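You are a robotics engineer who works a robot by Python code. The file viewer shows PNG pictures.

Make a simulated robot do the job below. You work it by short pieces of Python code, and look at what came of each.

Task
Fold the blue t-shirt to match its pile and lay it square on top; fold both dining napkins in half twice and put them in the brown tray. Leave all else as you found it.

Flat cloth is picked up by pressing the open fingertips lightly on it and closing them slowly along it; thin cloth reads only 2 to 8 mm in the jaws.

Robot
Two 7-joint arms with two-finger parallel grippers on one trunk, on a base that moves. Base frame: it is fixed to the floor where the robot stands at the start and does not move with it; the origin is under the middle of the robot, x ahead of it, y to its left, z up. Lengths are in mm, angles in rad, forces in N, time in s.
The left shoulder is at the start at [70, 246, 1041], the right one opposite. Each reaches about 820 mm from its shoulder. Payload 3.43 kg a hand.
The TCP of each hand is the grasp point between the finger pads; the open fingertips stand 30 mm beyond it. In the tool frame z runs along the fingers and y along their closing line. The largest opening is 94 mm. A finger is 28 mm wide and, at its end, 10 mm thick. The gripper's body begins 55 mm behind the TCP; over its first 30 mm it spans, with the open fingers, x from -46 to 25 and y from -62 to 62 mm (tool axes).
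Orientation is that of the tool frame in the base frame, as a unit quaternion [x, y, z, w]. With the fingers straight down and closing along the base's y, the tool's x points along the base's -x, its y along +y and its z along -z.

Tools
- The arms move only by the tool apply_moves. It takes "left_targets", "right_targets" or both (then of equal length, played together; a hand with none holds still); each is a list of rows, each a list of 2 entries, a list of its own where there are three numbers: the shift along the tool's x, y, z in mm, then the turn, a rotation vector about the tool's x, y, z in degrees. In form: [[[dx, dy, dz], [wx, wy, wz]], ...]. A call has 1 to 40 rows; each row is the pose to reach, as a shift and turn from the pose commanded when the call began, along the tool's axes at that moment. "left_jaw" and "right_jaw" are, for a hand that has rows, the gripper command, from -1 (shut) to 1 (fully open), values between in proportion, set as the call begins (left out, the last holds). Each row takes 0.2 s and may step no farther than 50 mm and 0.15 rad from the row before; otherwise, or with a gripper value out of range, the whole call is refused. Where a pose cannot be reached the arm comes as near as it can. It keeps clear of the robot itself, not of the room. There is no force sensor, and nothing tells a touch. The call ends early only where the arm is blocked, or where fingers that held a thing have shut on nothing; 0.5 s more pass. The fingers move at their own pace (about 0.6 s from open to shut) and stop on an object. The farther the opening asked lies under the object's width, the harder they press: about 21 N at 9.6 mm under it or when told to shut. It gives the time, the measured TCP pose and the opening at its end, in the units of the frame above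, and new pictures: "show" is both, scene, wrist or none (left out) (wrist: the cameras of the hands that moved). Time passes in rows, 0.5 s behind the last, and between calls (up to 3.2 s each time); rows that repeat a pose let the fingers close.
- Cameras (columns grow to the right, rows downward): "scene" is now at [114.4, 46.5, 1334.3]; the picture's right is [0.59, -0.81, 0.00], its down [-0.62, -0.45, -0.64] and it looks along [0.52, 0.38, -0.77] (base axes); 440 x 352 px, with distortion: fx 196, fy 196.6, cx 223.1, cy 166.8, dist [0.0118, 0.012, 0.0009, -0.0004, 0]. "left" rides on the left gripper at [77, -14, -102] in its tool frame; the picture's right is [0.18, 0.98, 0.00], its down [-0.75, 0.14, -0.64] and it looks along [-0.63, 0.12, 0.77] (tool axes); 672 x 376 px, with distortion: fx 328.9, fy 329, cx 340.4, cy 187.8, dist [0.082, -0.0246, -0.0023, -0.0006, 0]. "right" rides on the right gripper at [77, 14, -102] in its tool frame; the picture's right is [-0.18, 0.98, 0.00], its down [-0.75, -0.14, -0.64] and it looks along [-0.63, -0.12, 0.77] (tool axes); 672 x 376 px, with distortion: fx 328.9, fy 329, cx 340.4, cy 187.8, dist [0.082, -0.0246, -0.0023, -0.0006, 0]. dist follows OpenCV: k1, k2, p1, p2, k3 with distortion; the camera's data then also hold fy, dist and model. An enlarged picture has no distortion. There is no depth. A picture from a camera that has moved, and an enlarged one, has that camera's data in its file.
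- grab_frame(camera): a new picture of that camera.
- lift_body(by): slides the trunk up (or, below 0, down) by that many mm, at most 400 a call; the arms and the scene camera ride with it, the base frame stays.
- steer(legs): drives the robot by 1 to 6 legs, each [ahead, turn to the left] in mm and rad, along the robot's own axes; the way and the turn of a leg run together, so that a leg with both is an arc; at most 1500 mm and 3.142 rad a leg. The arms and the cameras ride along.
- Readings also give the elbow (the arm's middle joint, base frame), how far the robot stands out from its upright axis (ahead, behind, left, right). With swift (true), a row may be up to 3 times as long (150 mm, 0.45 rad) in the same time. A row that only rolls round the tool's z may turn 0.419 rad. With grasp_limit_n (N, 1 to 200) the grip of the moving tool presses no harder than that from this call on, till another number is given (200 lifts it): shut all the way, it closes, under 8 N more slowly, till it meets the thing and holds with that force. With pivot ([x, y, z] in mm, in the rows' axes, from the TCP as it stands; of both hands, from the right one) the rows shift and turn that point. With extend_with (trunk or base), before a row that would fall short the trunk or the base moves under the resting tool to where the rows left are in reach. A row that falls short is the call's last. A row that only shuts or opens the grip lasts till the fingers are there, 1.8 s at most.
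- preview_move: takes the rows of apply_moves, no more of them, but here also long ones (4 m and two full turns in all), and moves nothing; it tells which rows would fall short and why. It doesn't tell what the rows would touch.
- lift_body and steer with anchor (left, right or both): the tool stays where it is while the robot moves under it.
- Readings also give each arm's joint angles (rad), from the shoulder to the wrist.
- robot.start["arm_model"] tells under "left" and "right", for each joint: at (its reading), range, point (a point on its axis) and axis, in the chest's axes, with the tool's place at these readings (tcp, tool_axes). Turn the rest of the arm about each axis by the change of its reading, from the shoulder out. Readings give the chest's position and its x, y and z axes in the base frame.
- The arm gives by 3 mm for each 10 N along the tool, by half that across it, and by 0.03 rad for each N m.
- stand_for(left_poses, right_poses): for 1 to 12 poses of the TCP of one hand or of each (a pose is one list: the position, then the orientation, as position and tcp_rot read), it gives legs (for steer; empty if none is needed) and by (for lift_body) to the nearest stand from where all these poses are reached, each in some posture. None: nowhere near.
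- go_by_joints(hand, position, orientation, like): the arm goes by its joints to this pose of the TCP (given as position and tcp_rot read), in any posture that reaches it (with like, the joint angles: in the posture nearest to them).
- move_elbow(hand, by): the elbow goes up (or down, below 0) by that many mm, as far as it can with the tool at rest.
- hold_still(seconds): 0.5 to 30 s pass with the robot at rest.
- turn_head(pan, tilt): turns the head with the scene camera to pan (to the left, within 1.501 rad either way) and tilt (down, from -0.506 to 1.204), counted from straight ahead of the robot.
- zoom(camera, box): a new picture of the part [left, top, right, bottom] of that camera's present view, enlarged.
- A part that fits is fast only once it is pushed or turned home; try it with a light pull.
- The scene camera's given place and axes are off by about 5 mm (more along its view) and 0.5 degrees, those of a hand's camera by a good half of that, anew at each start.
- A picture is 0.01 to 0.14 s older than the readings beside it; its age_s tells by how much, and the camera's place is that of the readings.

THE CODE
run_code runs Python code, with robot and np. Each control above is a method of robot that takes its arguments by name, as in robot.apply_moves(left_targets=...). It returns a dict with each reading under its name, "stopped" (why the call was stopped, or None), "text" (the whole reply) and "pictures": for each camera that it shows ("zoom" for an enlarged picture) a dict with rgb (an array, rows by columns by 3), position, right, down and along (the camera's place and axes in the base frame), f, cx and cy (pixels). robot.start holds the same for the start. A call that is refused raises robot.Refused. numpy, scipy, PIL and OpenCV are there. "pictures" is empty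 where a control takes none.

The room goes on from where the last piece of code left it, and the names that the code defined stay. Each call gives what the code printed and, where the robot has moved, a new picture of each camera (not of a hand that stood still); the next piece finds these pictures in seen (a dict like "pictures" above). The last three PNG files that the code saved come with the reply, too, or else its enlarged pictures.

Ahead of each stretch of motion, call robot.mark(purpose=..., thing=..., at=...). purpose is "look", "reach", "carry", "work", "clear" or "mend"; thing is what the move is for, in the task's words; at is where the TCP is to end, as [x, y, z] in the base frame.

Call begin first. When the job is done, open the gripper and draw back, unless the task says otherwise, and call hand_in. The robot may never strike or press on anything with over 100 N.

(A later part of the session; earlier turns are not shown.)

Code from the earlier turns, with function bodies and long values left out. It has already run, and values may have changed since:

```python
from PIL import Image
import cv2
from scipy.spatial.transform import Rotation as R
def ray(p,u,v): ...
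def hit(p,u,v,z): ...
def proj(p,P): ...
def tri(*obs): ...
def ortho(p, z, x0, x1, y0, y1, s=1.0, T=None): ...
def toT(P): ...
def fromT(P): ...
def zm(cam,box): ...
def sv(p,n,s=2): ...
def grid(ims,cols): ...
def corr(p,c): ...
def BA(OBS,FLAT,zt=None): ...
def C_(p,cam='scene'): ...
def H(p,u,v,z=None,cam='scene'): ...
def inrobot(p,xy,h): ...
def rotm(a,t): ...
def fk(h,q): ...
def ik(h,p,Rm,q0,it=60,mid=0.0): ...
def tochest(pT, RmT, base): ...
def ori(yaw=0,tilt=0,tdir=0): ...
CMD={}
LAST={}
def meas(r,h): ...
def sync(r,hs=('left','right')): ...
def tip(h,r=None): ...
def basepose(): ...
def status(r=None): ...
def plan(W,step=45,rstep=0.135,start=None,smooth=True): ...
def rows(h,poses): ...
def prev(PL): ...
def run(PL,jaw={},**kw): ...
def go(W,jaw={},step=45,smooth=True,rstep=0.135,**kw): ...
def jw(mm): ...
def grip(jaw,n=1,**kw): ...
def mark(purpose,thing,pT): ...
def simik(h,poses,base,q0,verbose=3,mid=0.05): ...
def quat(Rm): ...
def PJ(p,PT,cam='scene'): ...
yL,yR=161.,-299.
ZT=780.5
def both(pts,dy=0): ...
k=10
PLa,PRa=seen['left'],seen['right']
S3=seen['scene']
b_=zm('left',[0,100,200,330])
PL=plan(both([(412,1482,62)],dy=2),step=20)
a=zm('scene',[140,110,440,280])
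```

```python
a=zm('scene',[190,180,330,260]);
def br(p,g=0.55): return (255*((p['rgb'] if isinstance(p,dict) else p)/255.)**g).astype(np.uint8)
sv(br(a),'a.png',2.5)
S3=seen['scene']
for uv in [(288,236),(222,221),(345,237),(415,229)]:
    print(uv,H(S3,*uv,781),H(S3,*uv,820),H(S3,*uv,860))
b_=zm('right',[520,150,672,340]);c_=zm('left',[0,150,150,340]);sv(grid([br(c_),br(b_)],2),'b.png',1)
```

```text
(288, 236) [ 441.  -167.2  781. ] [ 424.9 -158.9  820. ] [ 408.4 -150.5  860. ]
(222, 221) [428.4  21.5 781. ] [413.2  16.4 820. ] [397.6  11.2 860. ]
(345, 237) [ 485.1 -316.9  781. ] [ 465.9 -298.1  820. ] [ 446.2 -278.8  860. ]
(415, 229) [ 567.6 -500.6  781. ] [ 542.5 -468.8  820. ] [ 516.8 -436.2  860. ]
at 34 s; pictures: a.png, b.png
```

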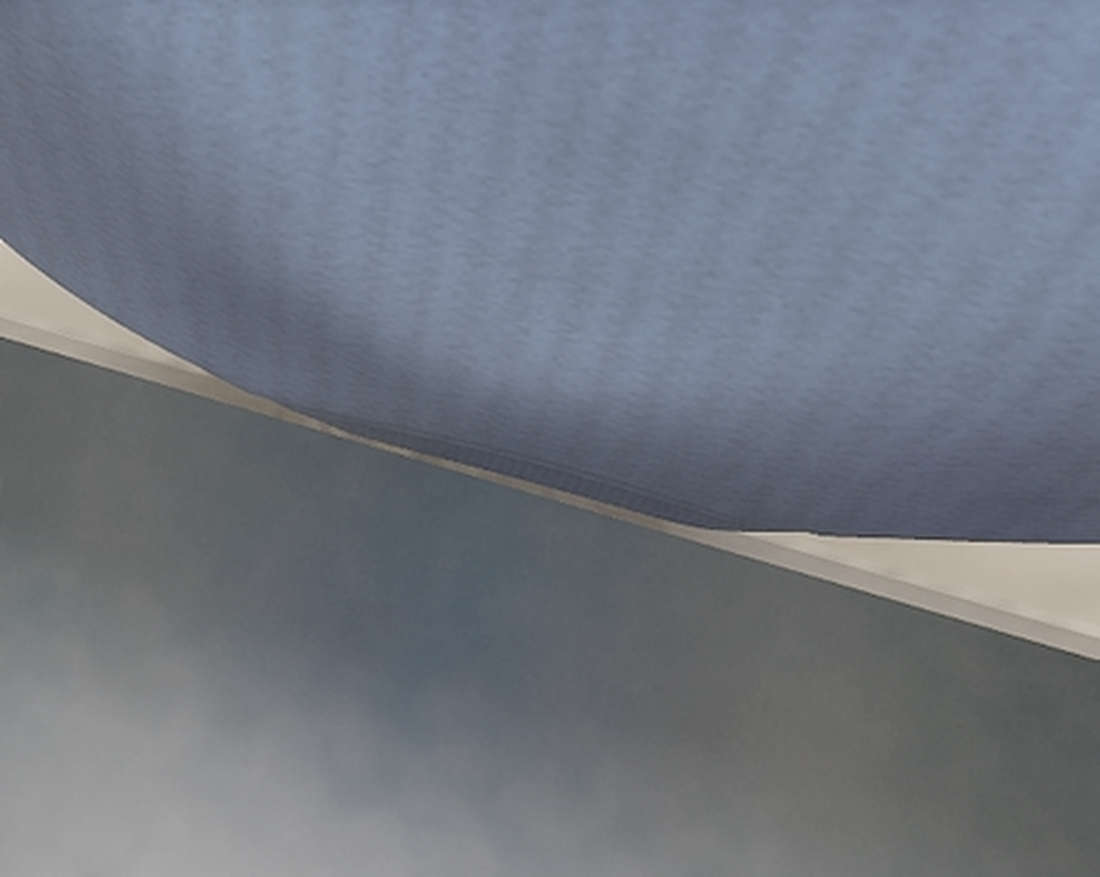

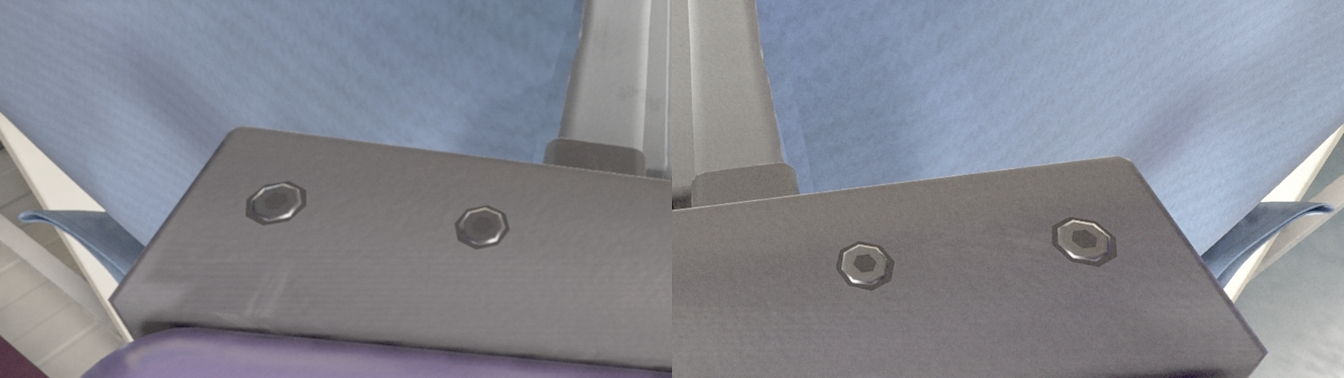

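```python
PL=plan(both([(425,1385,60),(560,1305,55),(720,1160,50),(860,1020,45)],dy=2),step=[25,30,35,35]);prev(PL)
mark('work','blue t-shirt',(839,yL,1041))
r=run(PL);status()
```

```text
22 rows: every row is in reach
t 39.4 stopped None base [  91.6  -76.3    0.  1040.5]
  left tip [ 861.5  162.8 1018.8] cmd [ 860.  163. 1020.] w 4.3 q [1.77, 0.59, 1.64, 1.12, -1.54, -1.34, -0.6] elb [ 412.  307. 1094.]
  right tip [ 860.9 -298.8 1019.7] cmd [ 860. -301. 1020.] w 3.7 q [1.77, 0.56, 1.65, 1.12, -1.55, -1.35, -0.57] elb [ 416. -451. 1095.]
at 39 s; pictures: scene, right, left
```

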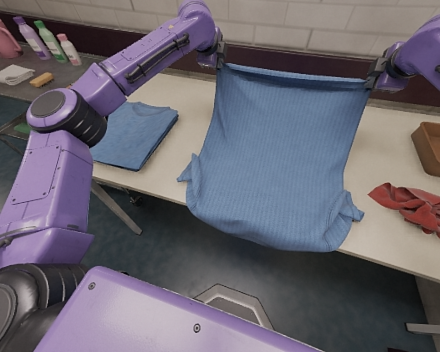

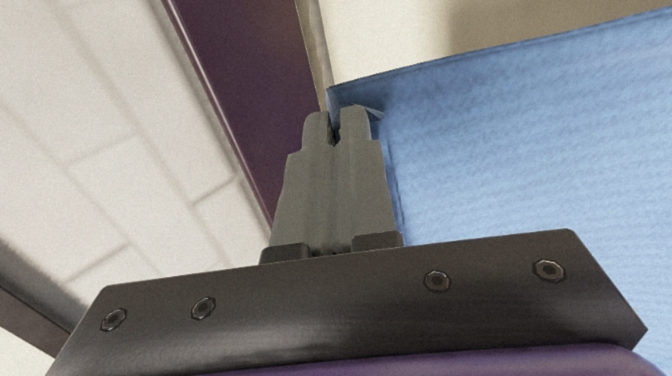

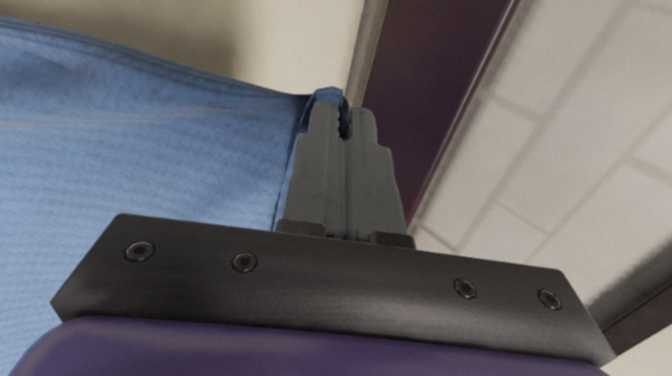

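```python
a=zm('scene',[160,135,260,235]);b_=zm('scene',[290,170,390,270]);sv(grid([a['rgb'],b_['rgb']],2),'a.png',1.5)
```

```text
at 40 s; pictures: a.png
```

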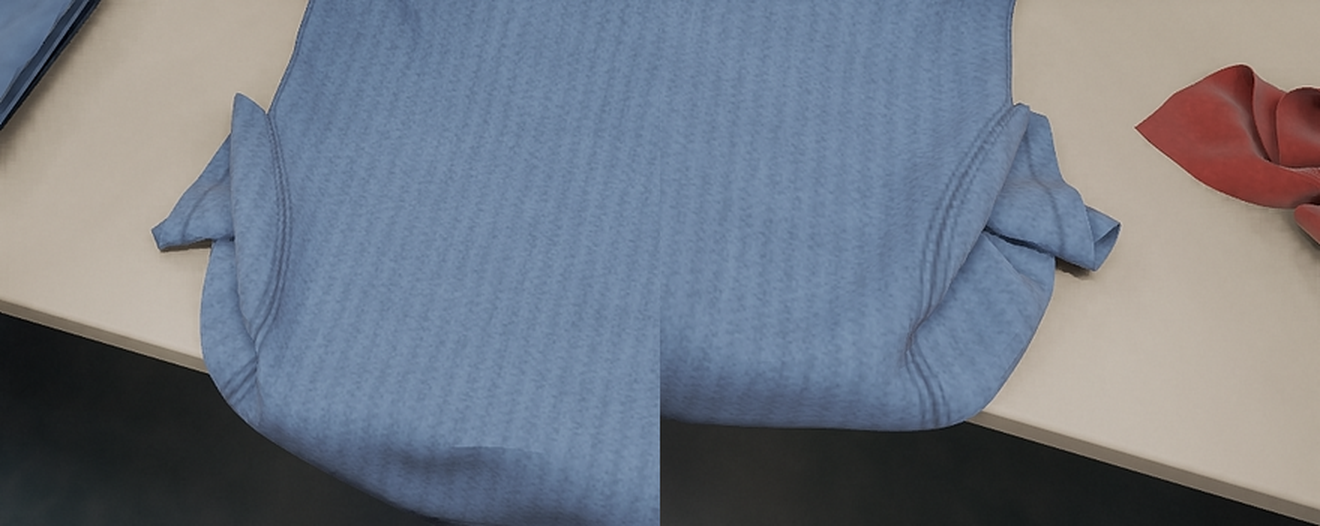

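```python
mark('work','blue t-shirt',(1040,yL,950))
r=go(both([(866,930,45)],dy=2),step=35)
r=robot.steer(legs=[[200,0]]);sync(r);status()
```

```text
t 43.5 stopped None base [ 289.9  -76.6   -0.2 1040.8]
  left tip [1065.7  159.9  931. ] cmd [1065.7  159.9  931. ] w 4.3 q [1.64, 0.62, 1.6, 1.18, -1.68, -1.18, -0.57] elb [ 613.  314. 1059.]
  right tip [1064.1 -302.3  930.7] cmd [1064.1 -302.3  930.7] w 3.7 q [1.63, 0.6, 1.6, 1.19, -1.71, -1.19, -0.53] elb [ 615. -462. 1058.]
at 44 s; pictures: scene, right, left
```

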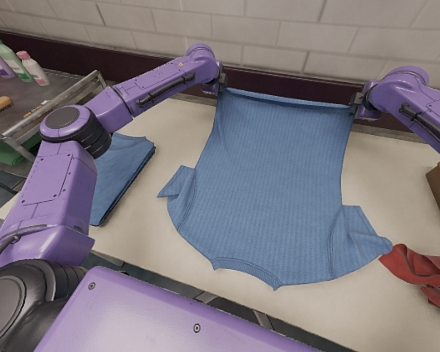

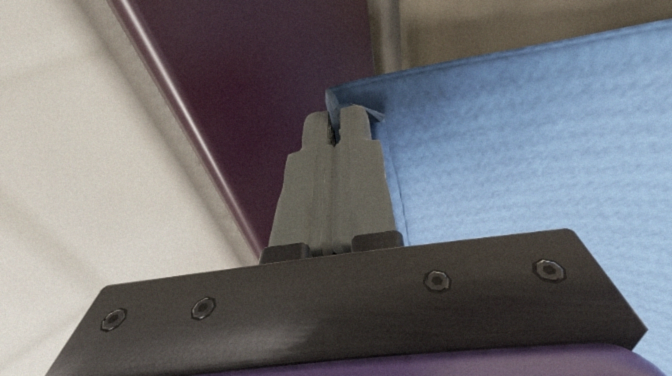

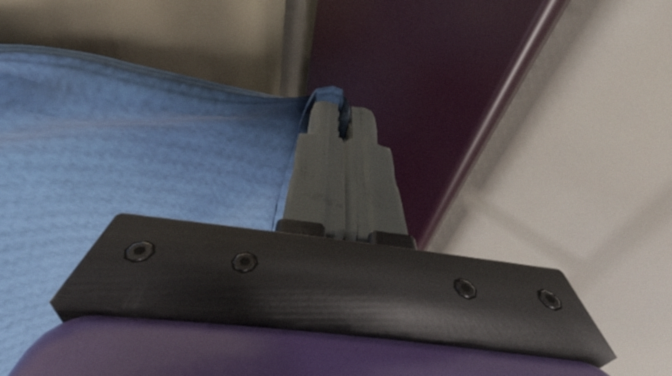

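```python
src2=r'''
from PIL import ImageDraw
def mosaic(x0,x1,y0,y1,z=None,s=1.0,cam='scene',mag=3,gridn=50,name='o.png',gam=0.8):
    z=ZT+3 if z is None else z
    base=robot.grab_frame(camera=cam)['pictures'][cam];Hh,Ww=base['rgb'].shape[:2]
    xs=np.arange(x1,x0,-s);ys=np.arange(y1,y0,-s);X,Y=np.meshgrid(xs,ys,indexing='ij')
    P=fromT(np.stack([X.ravel(),Y.ravel(),np.full(X.size,z)],1))
    cb=C_(base,cam);uv=proj(cb,P);dep=(P-cb['position'])@cb['along']
    und=dict(cb);und['dist']=None;uv0=proj(und,P)
    ok=(dep>20)&(uv[:,0]>=0)&(uv[:,0]<Ww)&(uv[:,1]>=0)&(uv[:,1]<Hh)&(np.abs(uv0-uv).max(1)<60)
    out=np.zeros((X.size,3),np.uint8)
    bw,bh=Ww/mag,Hh/mag;u0,v0=uv[ok].min(0);u1,v1=uv[ok].max(0)
    best=np.full(X.size,1e9)
    for u in np.arange(u0-2,u1,bw*0.85):
        for v in np.arange(v0-2,v1,bh*0.85):
            l=max(0,min(u,Ww-bw));t=max(0,min(v,Hh-bh))
            m=ok&(uv[:,0]>=l)&(uv[:,0]<l+bw)&(uv[:,1]>=t)&(uv[:,1]<t+bh)
            if m.sum()<20: continue
            p=C_(zm(cam,[l,t,l+bw,t+bh]),cam);w=proj(p,P);hh,ww=p['rgb'].shape[:2]
            d=np.maximum(abs(w[:,0]/ww-.5),abs(w[:,1]/hh-.5));m=ok&(d<0.497)&(d<best)
            im=cv2.remap(np.ascontiguousarray(p['rgb']),*[w[:,i].reshape(X.shape).astype(np.float32) for i in(0,1)],cv2.INTER_LINEAR).reshape(-1,3)
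            if (m&(best<1)).sum()>300:
                o=ok&(d<0.497)&(best<1);g=out[o].mean(0)/np.maximum(1,im[o].mean(0));im=np.clip(im*g,0,255).astype(np.uint8)
            out[m]=im[m];best[m]=d[m]
    raw=out.reshape(X.shape+(3,));I=Image.fromarray(br(raw,gam));D=ImageDraw.Draw(I,'RGBA')
    if gridn:
        for x in np.arange(np.ceil(x0/gridn)*gridn,x1,gridn): D.line([(0,(x1-x)/s),(I.width,(x1-x)/s)],fill=(255,255,0,55));D.text((2,(x1-x)/s-10),'%d'%x,fill=(255,255,0))
        for y in np.arange(np.ceil(y0/gridn)*gridn,y1,gridn): D.line([((y1-y)/s,0),((y1-y)/s,I.height)],fill=(255,255,0,55));D.text(((y1-y)/s+2,2),'%d'%y,fill=(255,255,0))
    if name: I.save(name)
    return raw
'''
exec(src2);open('lib2.py','w').write(src2)
M=mosaic(380,1180,-600,420,s=0.9)
```

```text
at 44 s; pictures: o.png
```

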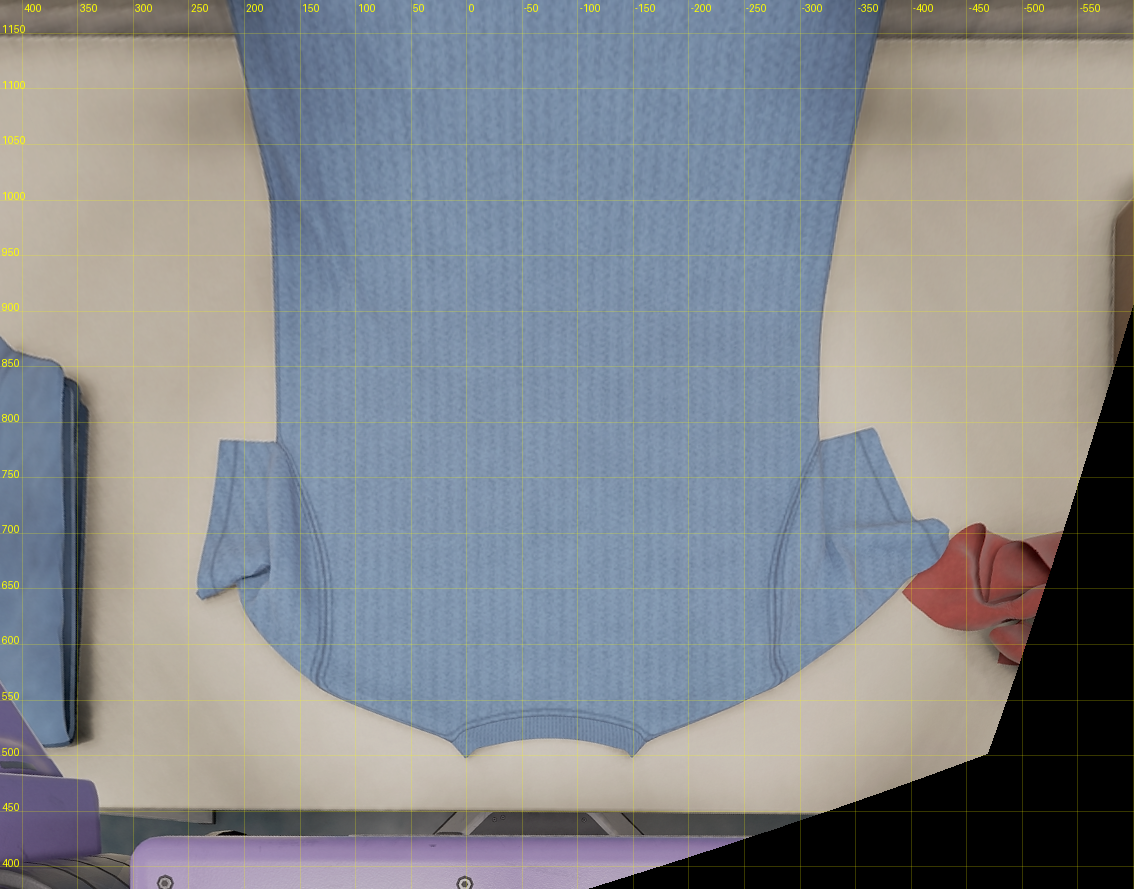

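```python
yL,yR=160.,-302.
PL=plan(both([(1105,870,50),(1132,816,53)]),step=25);prev(PL)
mark('work','blue t-shirt',(1108,yL,834))
r=run(PL);status()
mark('clear','blue t-shirt hem',(1030,yL,930))
r=grip({'left':jw(36),'right':jw(36)})
r=go(both([(1100,845,53),(1040,915,45)]),step=30);status()
```

```text
6 rows: every row is in reach
t 45.7 stopped None base [ 288.7  -76.4   -0.2 1040.9]
  left tip [1130.7  160.   816.7] cmd [1132.  160.  816.] w 4.3 q [1.44, 0.39, 1.51, 0.75, -1.94, -0.68, -0.7] elb [ 638.  250. 1003.]
  right tip [1130.4 -302.5  817.7] cmd [1132. -302.  816.] w 3.7 q [1.44, 0.36, 1.51, 0.74, -1.97, -0.7, -0.67] elb [ 638. -397. 1002.]
t 52.7 stopped None base [ 290.2  -76.6   -0.2 1042.4]
  left tip [1040.   160.1  914.4] cmd [1040.  160.  915.] w 36.3 q [1.63, 0.71, 1.56, 1.35, -1.74, -1.18, -0.46] elb [ 599.  337. 1057.]
  right tip [1040.3 -302.1  914.4] cmd [1040. -302.  915.] w 35.6 q [1.61, 0.68, 1.59, 1.35, -1.76, -1.2, -0.44] elb [ 603. -484. 1052.]
at 53 s; pictures: scene, right, left
```

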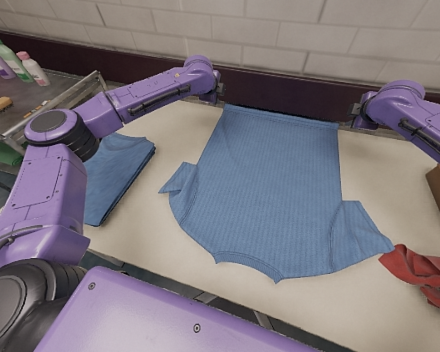

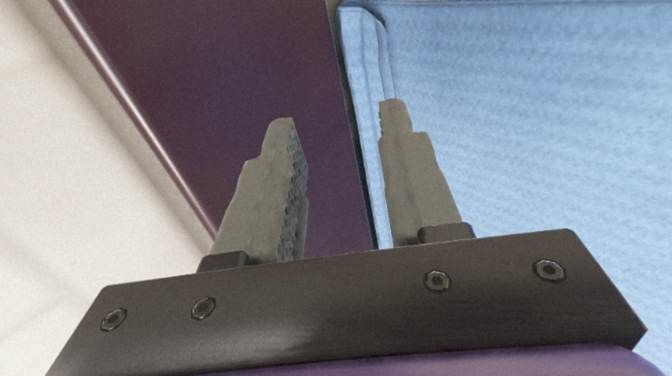

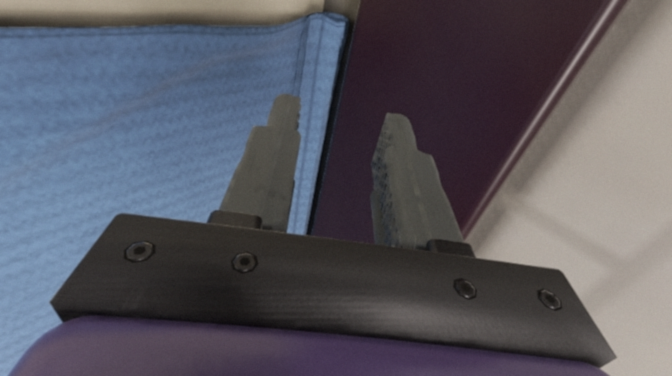

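```python
M=mosaic(430,1250,-560,400,s=0.9)
a=zm('left',[240,0,400,160]);b_=zm('right',[290,0,450,160]);sv(grid([a['rgb'],b_['rgb']],2),'a.png',1)
a=zm('scene',[150,155,220,225]);b_=zm('scene',[335,195,415,275]);sv(grid([a['rgb'],b_['rgb']],2),'b.png',1.5)
```

```text
at 53 s; pictures: o.png, a.png, b.png
```

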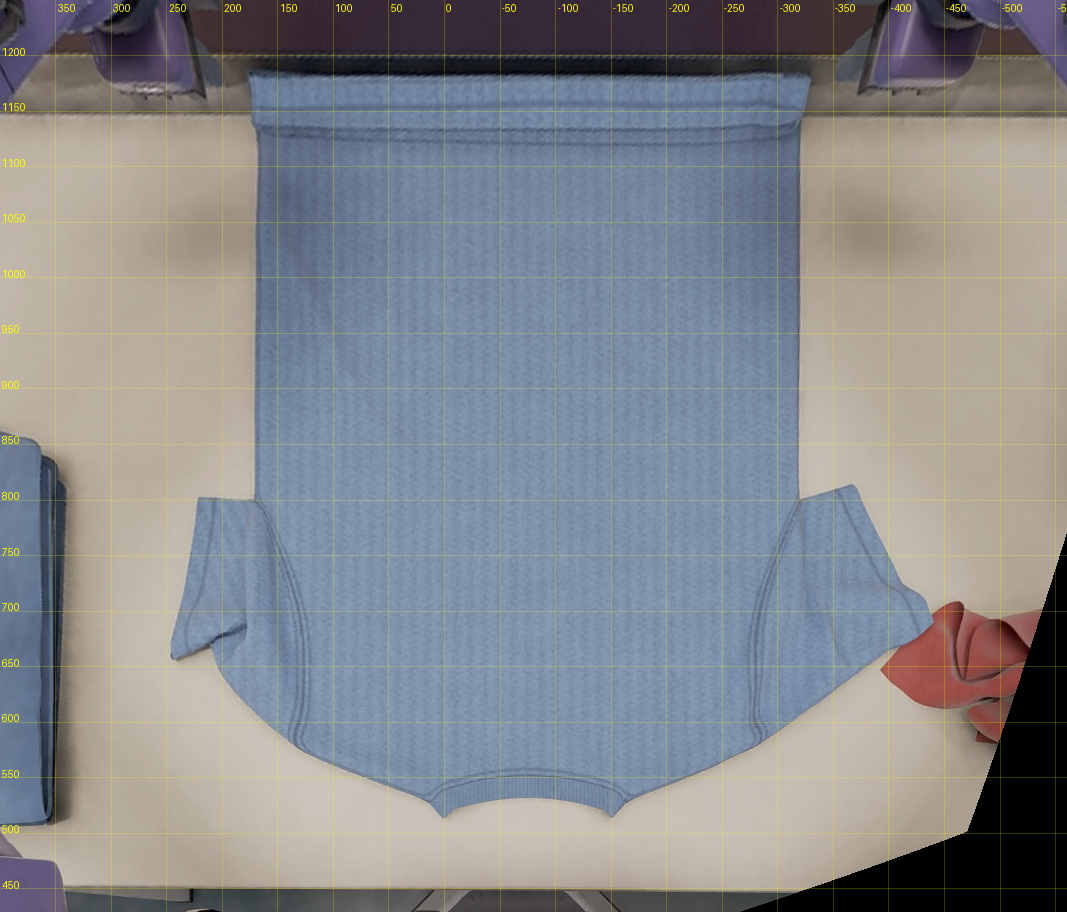

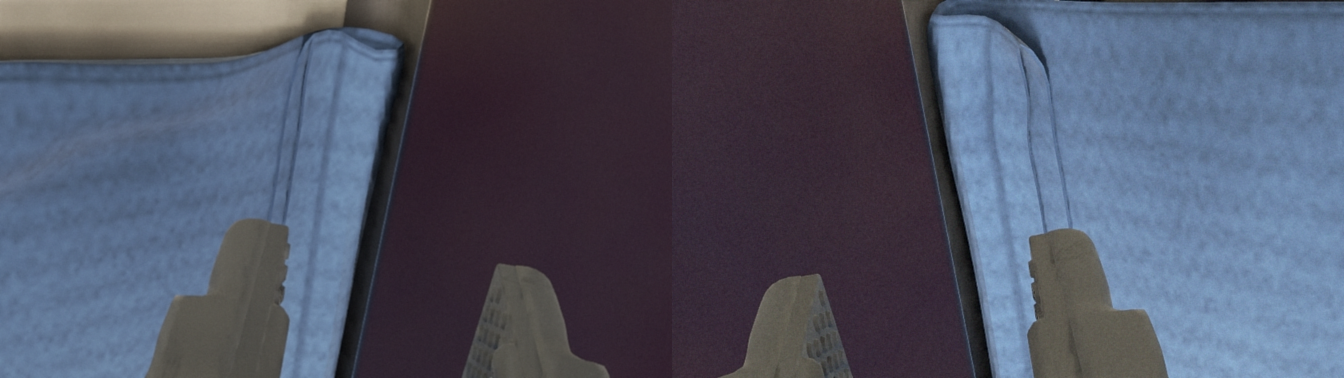

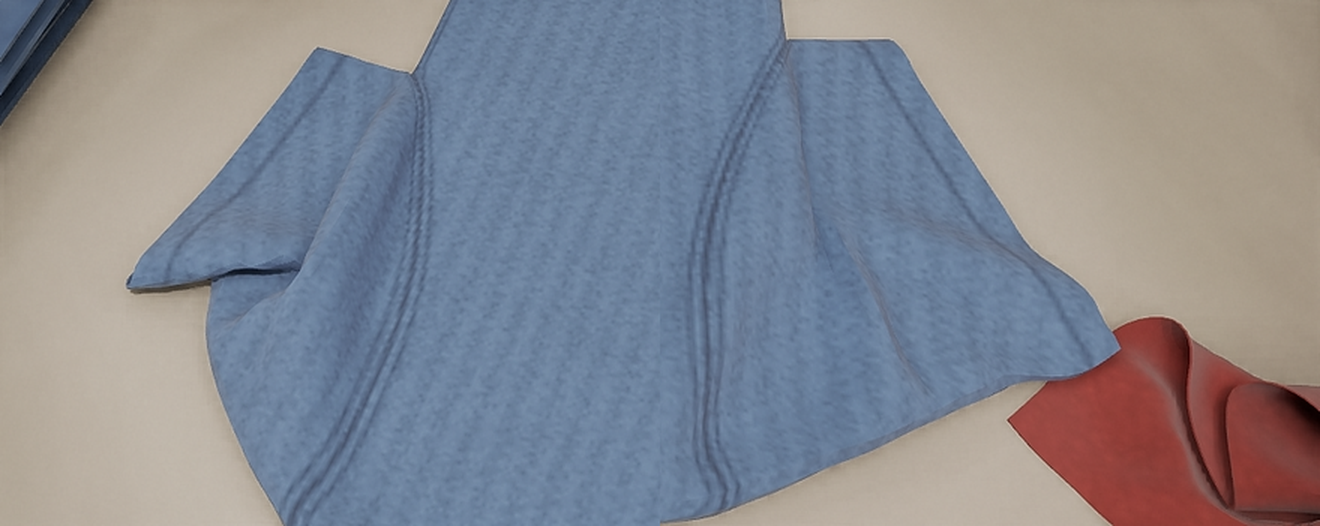

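```python
a=zm('left',[240,0,400,160]);print(a['rgb'].shape)
def xz(p,u,v,cam):
    o,d=ray(C_(p,cam),u,v);return toT(o),toT(d)
def isect(o1,d1,o2,d2):
    t=np.linalg.solve(np.array([[d1[0],-d2[0]],[d1[2],-d2[2]]]),(o2-o1)[[0,2]]);return o1+t[0]*d1
sc=toT(C_(seen['scene'])['position'])
print('rail low',isect(*xz(a,392,189,'left'),sc,np.array([1199,-75,783.5])-sc))
print('table far',isect(*xz(a,346,10,'left'),sc,np.array([1147,-75,783.5])-sc))
print('hem fold',isect(*xz(a,374,189,'left'),sc,np.array([1182,-75,783.5])-sc))
print('hem edge',isect(*xz(a,290,189,'left'),sc,np.array([1133,-75,783.5])-sc),isect(*xz(a,277,189,'left'),sc,np.array([1123,-75,783.5])-sc))
def ori2(fwd,side,yaw=0):
    """yaw about the fingers first, then lean fwd (toward +x), then roll about x (fingers toward +y)"""
    return R.from_euler('x',side,degrees=True).as_matrix()@ori(yaw,fwd,0)
b=list(basepose());b[0]+=65;c=-75
W={'left':[((1085,141,850),ori2(40,0)),((1118,141,788),None),((1118,120,830),None),((1118,55,850),ori2(42,5)),((1118,2,812),ori2(45,20))],
   'right':[((720,150,880),ori(90,45,90)),((695,224,788),None),((690,215,870),None),((690,60,960),ori(90,30,90)),((690,-145,812),ori(90,35,90))]}
st={h:(CMD[h][0]+[65,0,0],CMD[h][1]) for h in CMD}
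PL=plan(W,start=st)
for h in PL: simik(h,PL[h],b,LAST[h+'_joint angles'],verbose=3)
```

```text
(378, 672, 3)
rail low [1143.1  128.5  822.6]
table far [1148.7  173.7  782.2]
hem fold [1161.3  115.2  798.3]
hem edge [1129.2  115.2  786.4] [1131.   111.   777.3]
left 0 [1081.  158.  936.] q [1.66, 0.72, 1.52, 1.37, -1.72, -1.17, -0.35] err 0.0 0.0 elb [307. 414.  20.]
left 3 [1073.  152.  932.] q [1.73, 0.71, 1.42, 1.4, -1.69, -1.16, 0.0] err 0.0 0.0 elb [306. 414.  33.]
left 6 [1068.  146.  922.] q [1.77, 0.7, 1.34, 1.41, -1.67, -1.14, 0.37] err 0.0 0.0 elb [307. 411.  40.]
left 9 [1066.  142.  903.] q [1.78, 0.68, 1.28, 1.41, -1.65, -1.1, 0.77] err 0.0 0.0 elb [309. 406.  41.]
left 12 [1066.  141.  876.] q [1.76, 0.66, 1.23, 1.39, -1.66, -1.03, 1.16] err 0.0 0.0 elb [312. 403.  37.]
left 15 [1098.  141.  812.] q [1.65, 0.53, 1.16, 1.14, -1.68, -0.85, 1.11] err 0.0 0.0 elb [334. 368.   9.]
left 18 [1098.  101.  862.] q [1.76, 0.45, 1.13, 1.16, -1.6, -0.96, 1.18] err 0.0 0.0 elb [340. 347.  38.]
left 21 [1098.   54.  872.] q [1.79, 0.31, 1.08, 1.12, -1.6, -1.01, 1.28] err 0.0 0.0 elb [350. 310.  49.]
left 24 [1097.   15.  859.] q [1.78, 0.14, 1.01, 1.02, -1.63, -1.09, 1.36] err 0.0 0.0 elb [357. 260.  44.]
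left 27 [1097.   -5.  832.] q [1.71, 0.01, 0.96, 0.92, -1.68, -1.14, 1.39] err 0.0 0.0 elb [359. 226.  24.]
right 0 [1050. -273.  937.] q [1.65, 0.72, 1.55, 1.49, -1.69, -1.25, -0.33] err 0.0 0.0 elb [ 307. -414.   19.]
right 3 [ 951. -182.  938.] q [1.77, 0.73, 1.47, 1.8, -1.5, -1.32, -0.04] err 0.0 0.0 elb [ 301. -417.   44.]
right 6 [859. -85. 934.] q [1.83, 0.62, 1.45, 1.96, -1.37, -1.25, 0.19] err 0.0 0.0 elb [ 315. -391.   61.]
right 9 [778.  19. 923.] q [1.8, 0.42, 1.47, 1.97, -1.34, -1.06, 0.34] err 0.0 0.0 elb [ 340. -338.   60.]
right 12 [724. 119. 904.] q [1.68, 0.18, 1.48, 1.83, -1.37, -0.83, 0.33] err 0.0 0.0 elb [ 358. -270.   29.]
right 15 [696. 202. 811.] q [1.52, -0.12, 1.34, 1.56, -1.61, -0.66, 0.4] err 0.0 0.0 elb [ 353. -182.  -21.]
right 18 [690. 167. 931.] q [1.78, -0.01, 1.51, 1.72, -1.26, -0.91, 0.44] err 0.0 0.0 elb [ 353. -213.   57.]
right 21 [690.  47. 986.] q [1.97, 0.31, 1.56, 1.97, -0.9, -1.18, 0.41] err 0.0 0.0 elb [ 333. -307.  109.]
right 24 [690. -76. 938.] q [1.88, 0.8, 1.48, 2.32, -0.98, -1.11, 0.21] err 0.0 0.0 elb [ 284. -433.   65.]
right 27 [ 690. -162.  837.] q [1.66, 1.16, 1.29, 2.43, -1.21, -0.98, -0.14] err 0.0 0.0 elb [ 211. -501.    5.]
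at 53 s; pictures: 100_zoom.png
```

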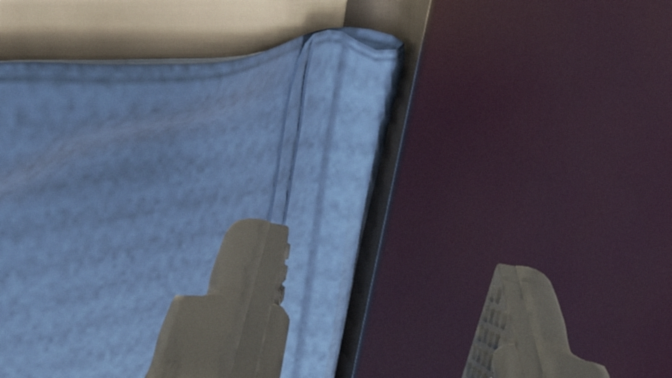

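```python
W={'left':[((860,205,900),ori(-95,20)),((692,226,825),ori(-99))],'right':[((880,-360,900),ori(103,20)),((724,-388,825),ori(115))]}
PL=plan(W);prev(PL)
mark('reach','blue t-shirt cuffs',(692,226,855))
r=run(PL,jaw={'left':jw(42),'right':jw(42)});status()
A_=mosaic(620,830,130,300,z=786,s=0.3,cam='left',mag=2,gridn=20,name='a.png')
B_=mosaic(620,830,-480,-310,z=786,s=0.3,cam='right',mag=2,gridn=20,name='b.png')
```

```text
8 rows: every row is in reach
t 54.9 stopped None base [ 290.6  -76.6   -0.2 1040. ]
  left tip [692.2 225.9 825.6] cmd [692. 226. 825.] w 42.2 q [1.76, 1.39, 1.39, 2.21, -0.94, -1.89, -0.3] elb [ 441.  449. 1050.]
  right tip [ 724.4 -387.8  824.7] cmd [ 724. -388.  825.] w 41.5 q [1.7, 1.32, 1.44, 2.08, -0.94, -1.88, -0.65] elb [ 459. -597. 1050.]
at 55 s; pictures: scene, right, left, a.png, b.png
```

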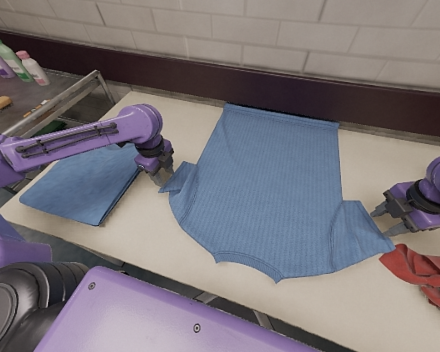

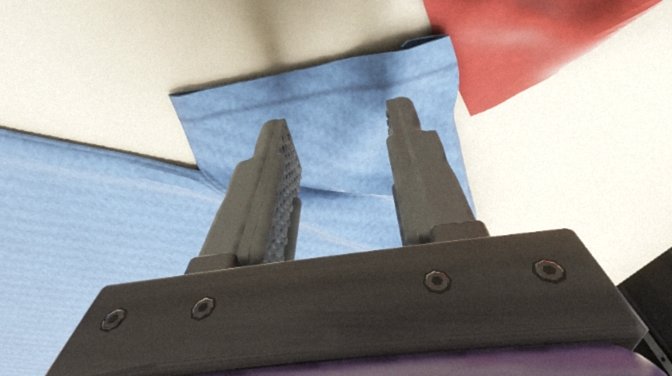

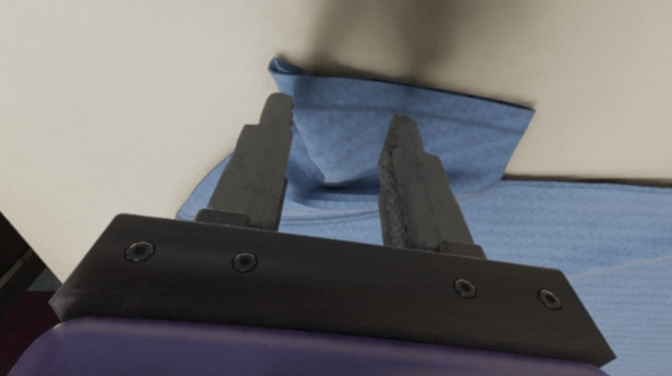

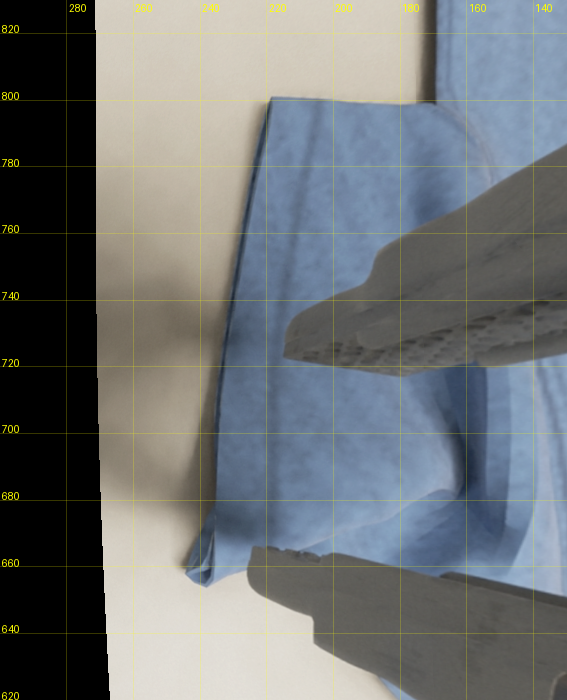

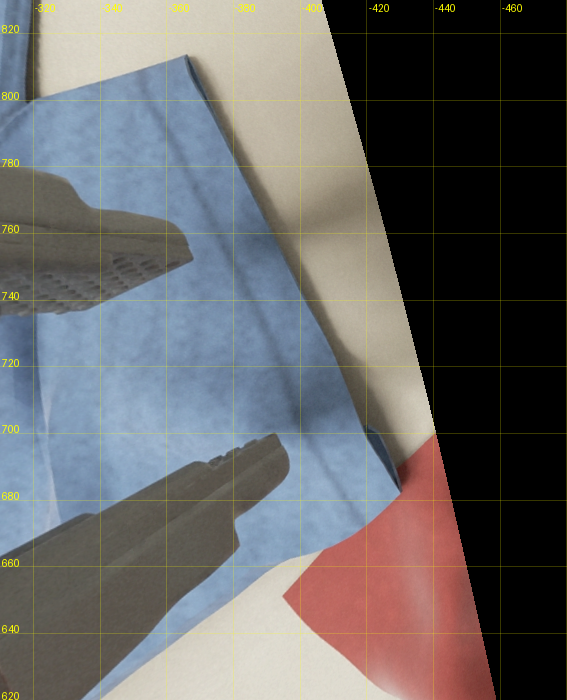

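```python
mark('reach','blue t-shirt cuffs',(696,223,810))
r=go({'left':[((696,223,795),None),((696,223,780.5),None)],'right':[((719,-391,795),None),((719,-391,780.5),None)]},step=[20,8]);status()
mark('work','blue t-shirt cuffs',(630,268,830))
r=grip({'left':-1,'right':-1});status()
if min(r['left_width'],r['right_width'])>1.5:
    W={'left':[((700,232,800),ori(-101,3,180)),((705,262,812),ori(-110,6,180)),((680,268,808),None),((628,268,800),ori(-110,12,180))],
       'right':[((719,-394,800),ori(115,3,180)),((712,-404,822),ori(113,6,180)),((686,-408,820),None),((634,-408,806),ori(110,12,180))]}
    r=go(W,step=18);status()
```

```text
t 56.1 stopped None base [ 289.1  -76.7   -0.2 1040.3]
  left tip [695.3 222.7 784.3] cmd [696.  223.  780.5] w 41.9 q [1.69, 1.36, 1.33, 2.19, -1.08, -1.75, -0.36] elb [ 450.  446. 1044.]
  right tip [ 719.1 -390.7  783. ] cmd [ 719.  -391.   780.5] w 41.5 q [1.64, 1.33, 1.39, 2.09, -1.08, -1.75, -0.71] elb [ 457. -597. 1041.]
t 61.2 stopped None base [ 288.9  -76.7   -0.2 1040. ]
  left tip [695.5 222.5 784.3] cmd [696.  223.  780.5] w 7.4 q [1.7, 1.36, 1.32, 2.18, -1.08, -1.75, -0.36] elb [ 450.  447. 1044.]
  right tip [ 719. -391.  783.] cmd [ 719.  -391.   780.5] w 5.0 q [1.64, 1.33, 1.38, 2.09, -1.08, -1.75, -0.71] elb [ 457. -597. 1041.]
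t 63.5 stopped None base [ 290.8  -76.6   -0.2 1039.9]
  left tip [628.5 267.9 800.3] cmd [628. 268. 800.] w 6.2 q [1.77, 1.55, 1.29, 2.24, -0.8, -2.05, -0.53] elb [ 398.  458. 1039.]
  right tip [ 634.6 -407.7  805.6] cmd [ 634. -408.  806.] w 4.7 q [1.76, 1.49, 1.31, 2.22, -0.77, -2.05, -0.5] elb [ 413. -610. 1043.]
at 64 s; pictures: scene, right, left
```

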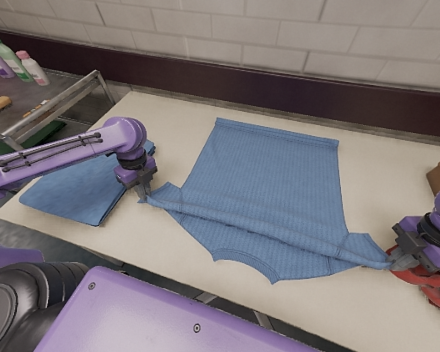

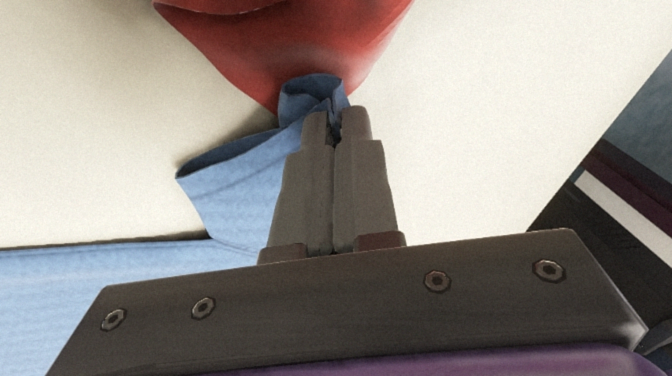

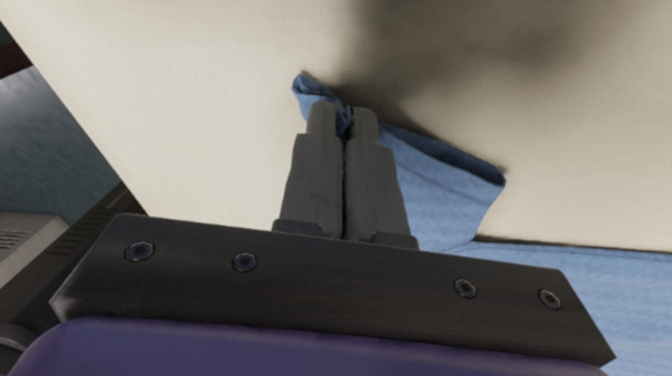

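```python
M=mosaic(430,1200,-560,400,s=0.9)
a=zm('scene',[130,170,400,300]);sv(a,'a.png',2.5)
```

```text
at 64 s; pictures: o.png, a.png
```

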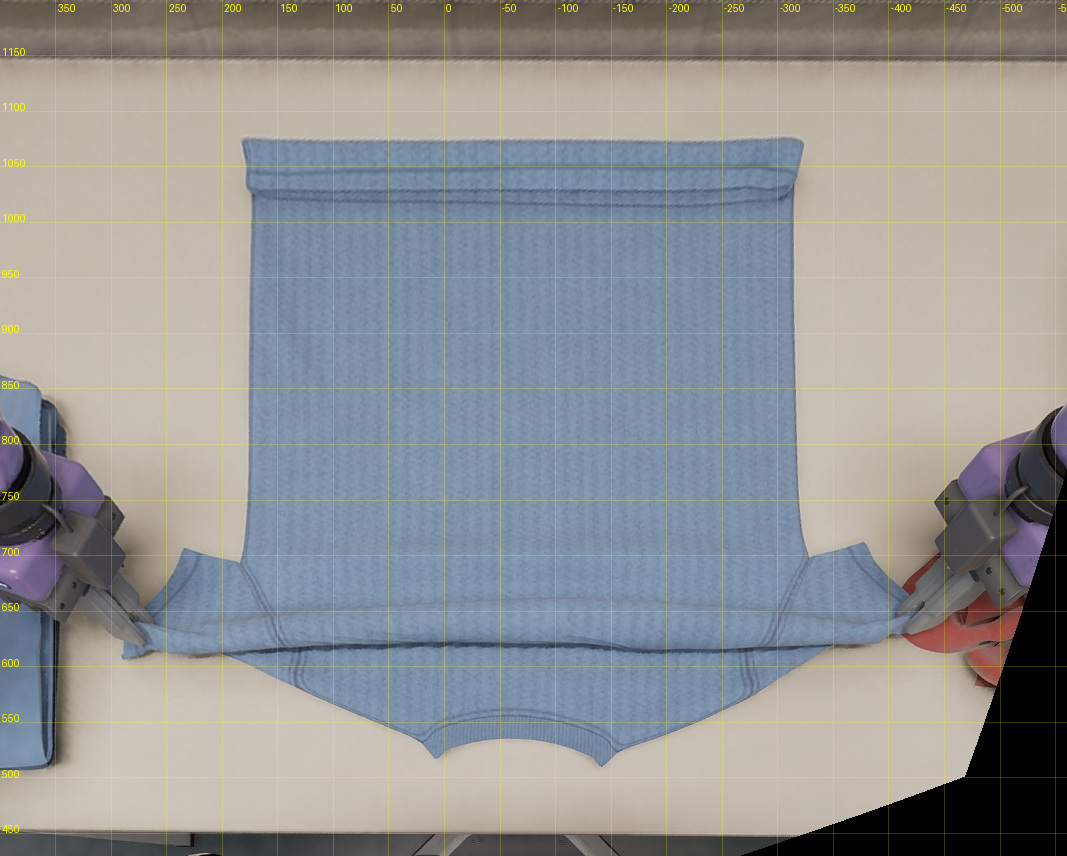

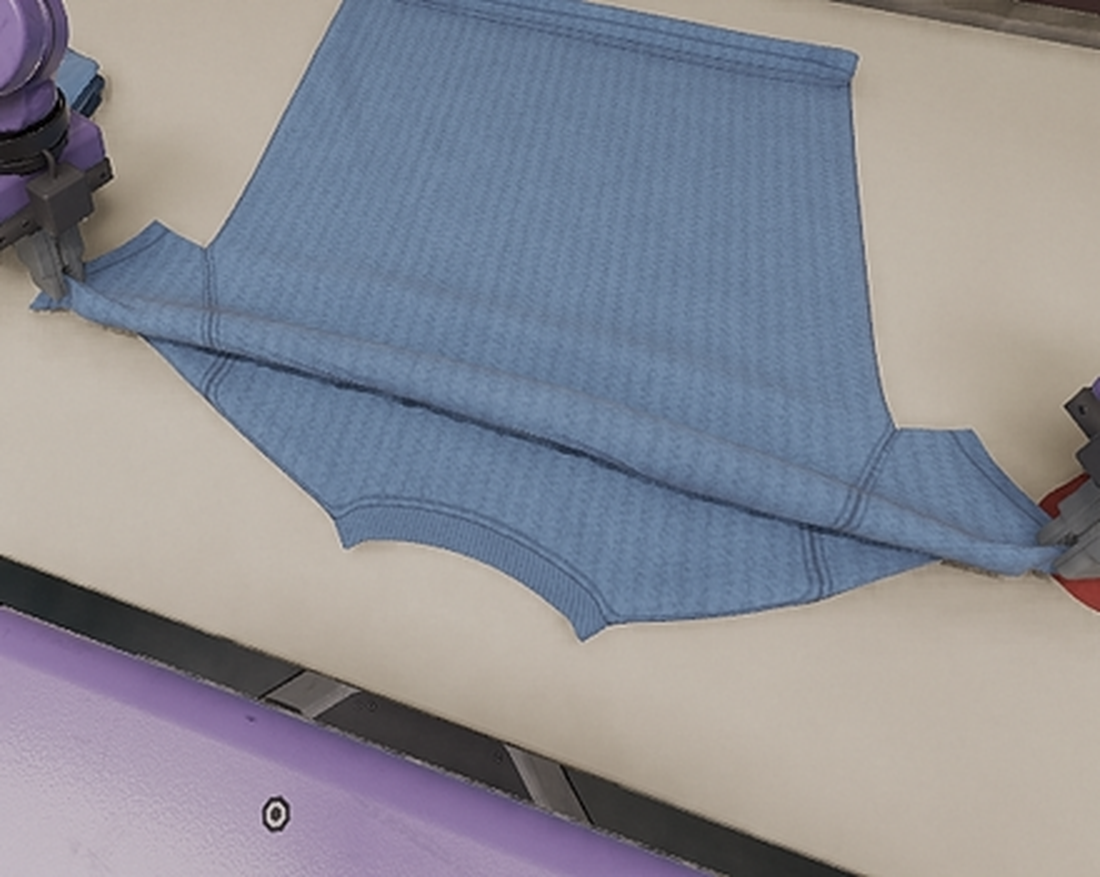

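```python
c=-68.
mark('clear','blue t-shirt cuffs',(620,255,870))
r=go({'left':[((626,266,792),None)],'right':[((630,-402,795),None)]},step=10)
r=grip({'left':jw(40),'right':jw(40)})
r=go({'left':[((624,262,835),None),((612,205,860),ori(-100,22,180))],'right':[((628,-400,838),None),((612,-342,860),ori(100,22,180))]},step=35)
W={'left':[((585,c+125,825),ori(-90,36,180)),((576,c+112,797),ori(-90,38,180)),((575,c+112,785.5),None)],'right':[((585,c-125,825),ori(90,36,180)),((576,c-112,797),ori(90,38,180)),((575,c-112,785.5),None)]}
W2={h:W[h]+[((468,W[h][-1][0][1],785.5),None)] for h in W}
prev(plan(W2))
mark('mend','blue t-shirt shoulders',(593,c+112,809))
r=go(W,jaw={'left':-1,'right':-1},step=[35,20,7]);status()
```

```text
7 rows: every row is in reach
t 69.5 stopped None base [ 289.5  -76.5   -0.2 1044.5]
  left tip [575.2  43.7 788.1] cmd [575.   44.  785.5] w 0.0 q [1.55, 0.76, 1.34, 2.03, -0.44, -1.92, 0.27] elb [ 590.  348. 1034.]
  right tip [ 574.5 -179.9  787.8] cmd [ 575.  -180.   785.5] w 0.0 q [1.56, 0.7, 1.34, 2.0, -0.44, -1.88, 0.27] elb [ 600. -488. 1036.]
at 70 s; pictures: scene, right, left
```

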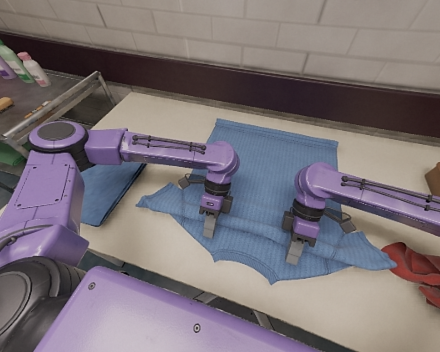

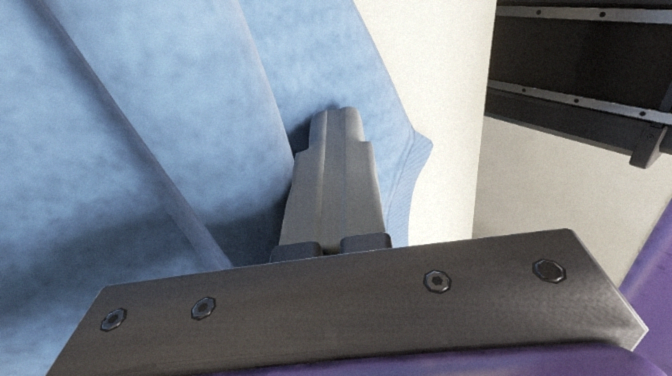

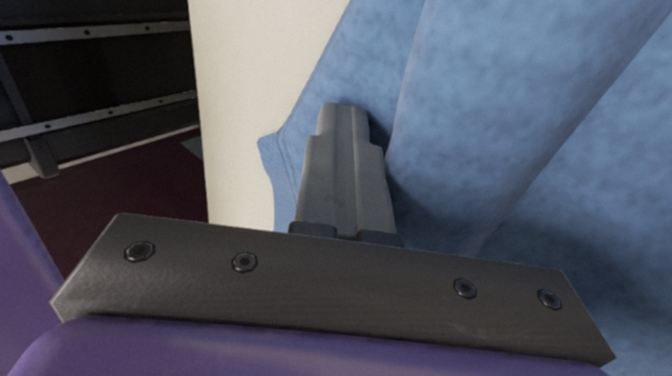

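```python
mark('mend','blue t-shirt shoulders',(485,c+112,809))
r=go({'left':[((467,c+112,786.3),None)],'right':[((467,c-112,786.3),None)]},step=16);status()
M=mosaic(400,1200,-560,400,s=0.9)
```

```text
t 71.5 stopped None base [ 290.3  -76.5   -0.2 1040.3]
  left tip [468.1  43.3 788. ] cmd [467.   44.  786.3] w 0.0 q [1.53, 0.87, 1.32, 2.4, -0.6, -1.74, 0.42] elb [ 570.  371. 1025.]
  right tip [ 468.2 -179.2  787.8] cmd [ 467.  -180.   786.3] w 0.0 q [1.54, 0.79, 1.31, 2.37, -0.6, -1.69, 0.43] elb [ 583. -509. 1027.]
at 72 s; pictures: scene, right, left, o.png
```

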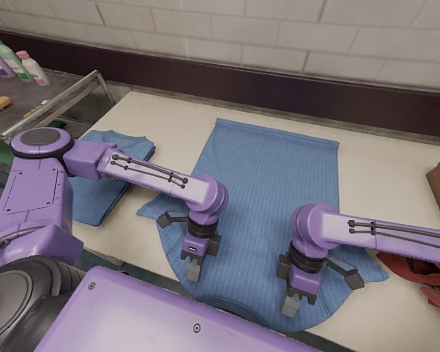

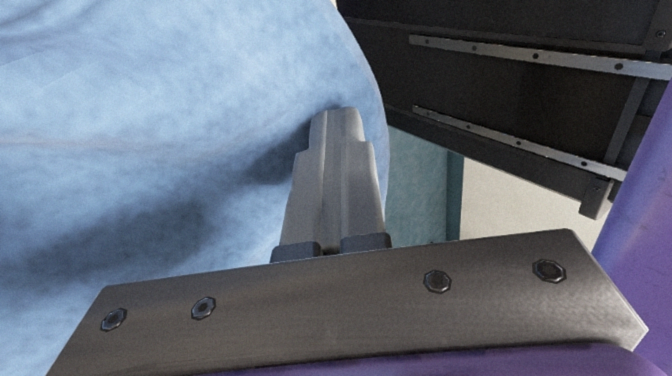

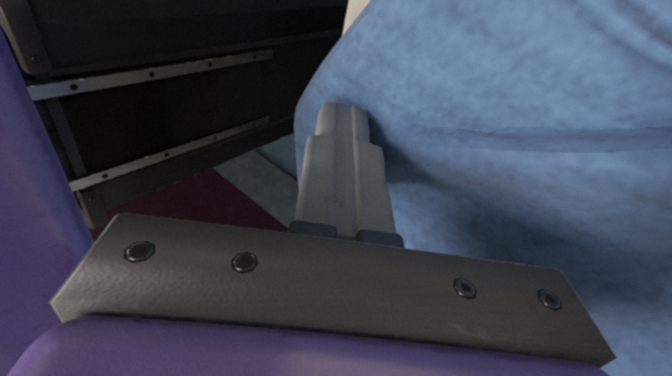

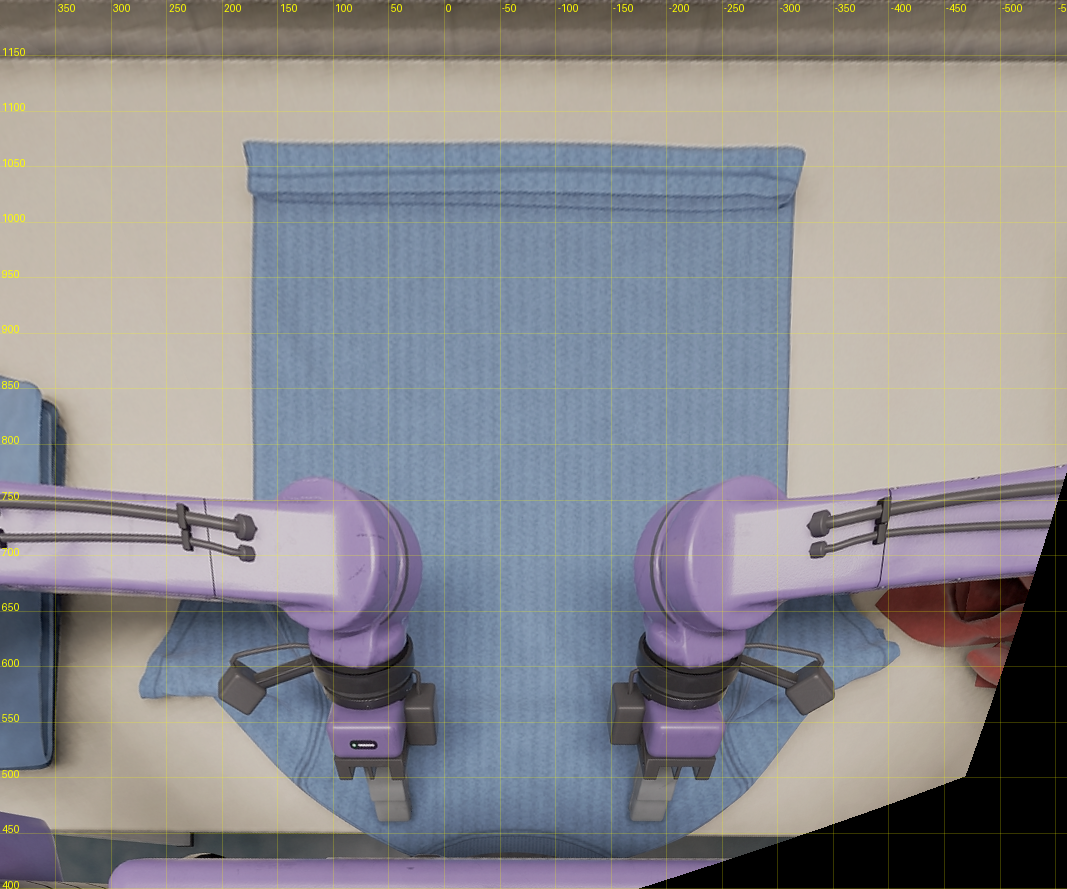

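```python
W={'left':[((490,50,830),ori(-88,36,180)),((760,125,900),ori(-50,0)),((1040,141,825),ori(0,35))],
   'right':[((490,-178,830),ori(90,36,180)),((590,-20,885),ori(90,15,110)),((603,240,835),ori(90,38,90))]}
PL=plan(W,step=[25,45,45]);prev(PL)
mark('reach','blue t-shirt left hem corner and left cuff',(1023,141,850))
r=run(PL,jaw={'left':jw(42),'right':jw(42)});status()
M=mosaic(400,1150,-500,400,s=0.9)
A_=mosaic(960,1100,60,220,z=786,s=0.3,cam='left',mag=2,gridn=20,name=None)
B_=mosaic(520,720,150,310,z=786,s=0.3,cam='right',mag=2,gridn=20,name='b.png')
A_=mosaic(960,1100,60,220,z=786,s=0.3,cam='left',mag=2,gridn=20,name='a.png')
```

```text
17 rows: every row is in reach
t 77.0 stopped None base [ 290.7  -76.3   -0.2 1041. ]
  left tip [1040.5  140.7  823.3] cmd [1040.  141.  825.] w 42.5 q [1.6, 0.57, 1.4, 1.16, -1.58, -1.12, 1.04] elb [ 621.  300. 1044.]
  right tip [602.5 240.1 834.3] cmd [603. 240. 835.] w 42.2 q [1.49, -0.23, 1.53, 1.53, -1.51, -1.05, 0.51] elb [ 634. -229. 1018.]
at 77 s; pictures: scene, right, left, o.png, b.png, a.png
```

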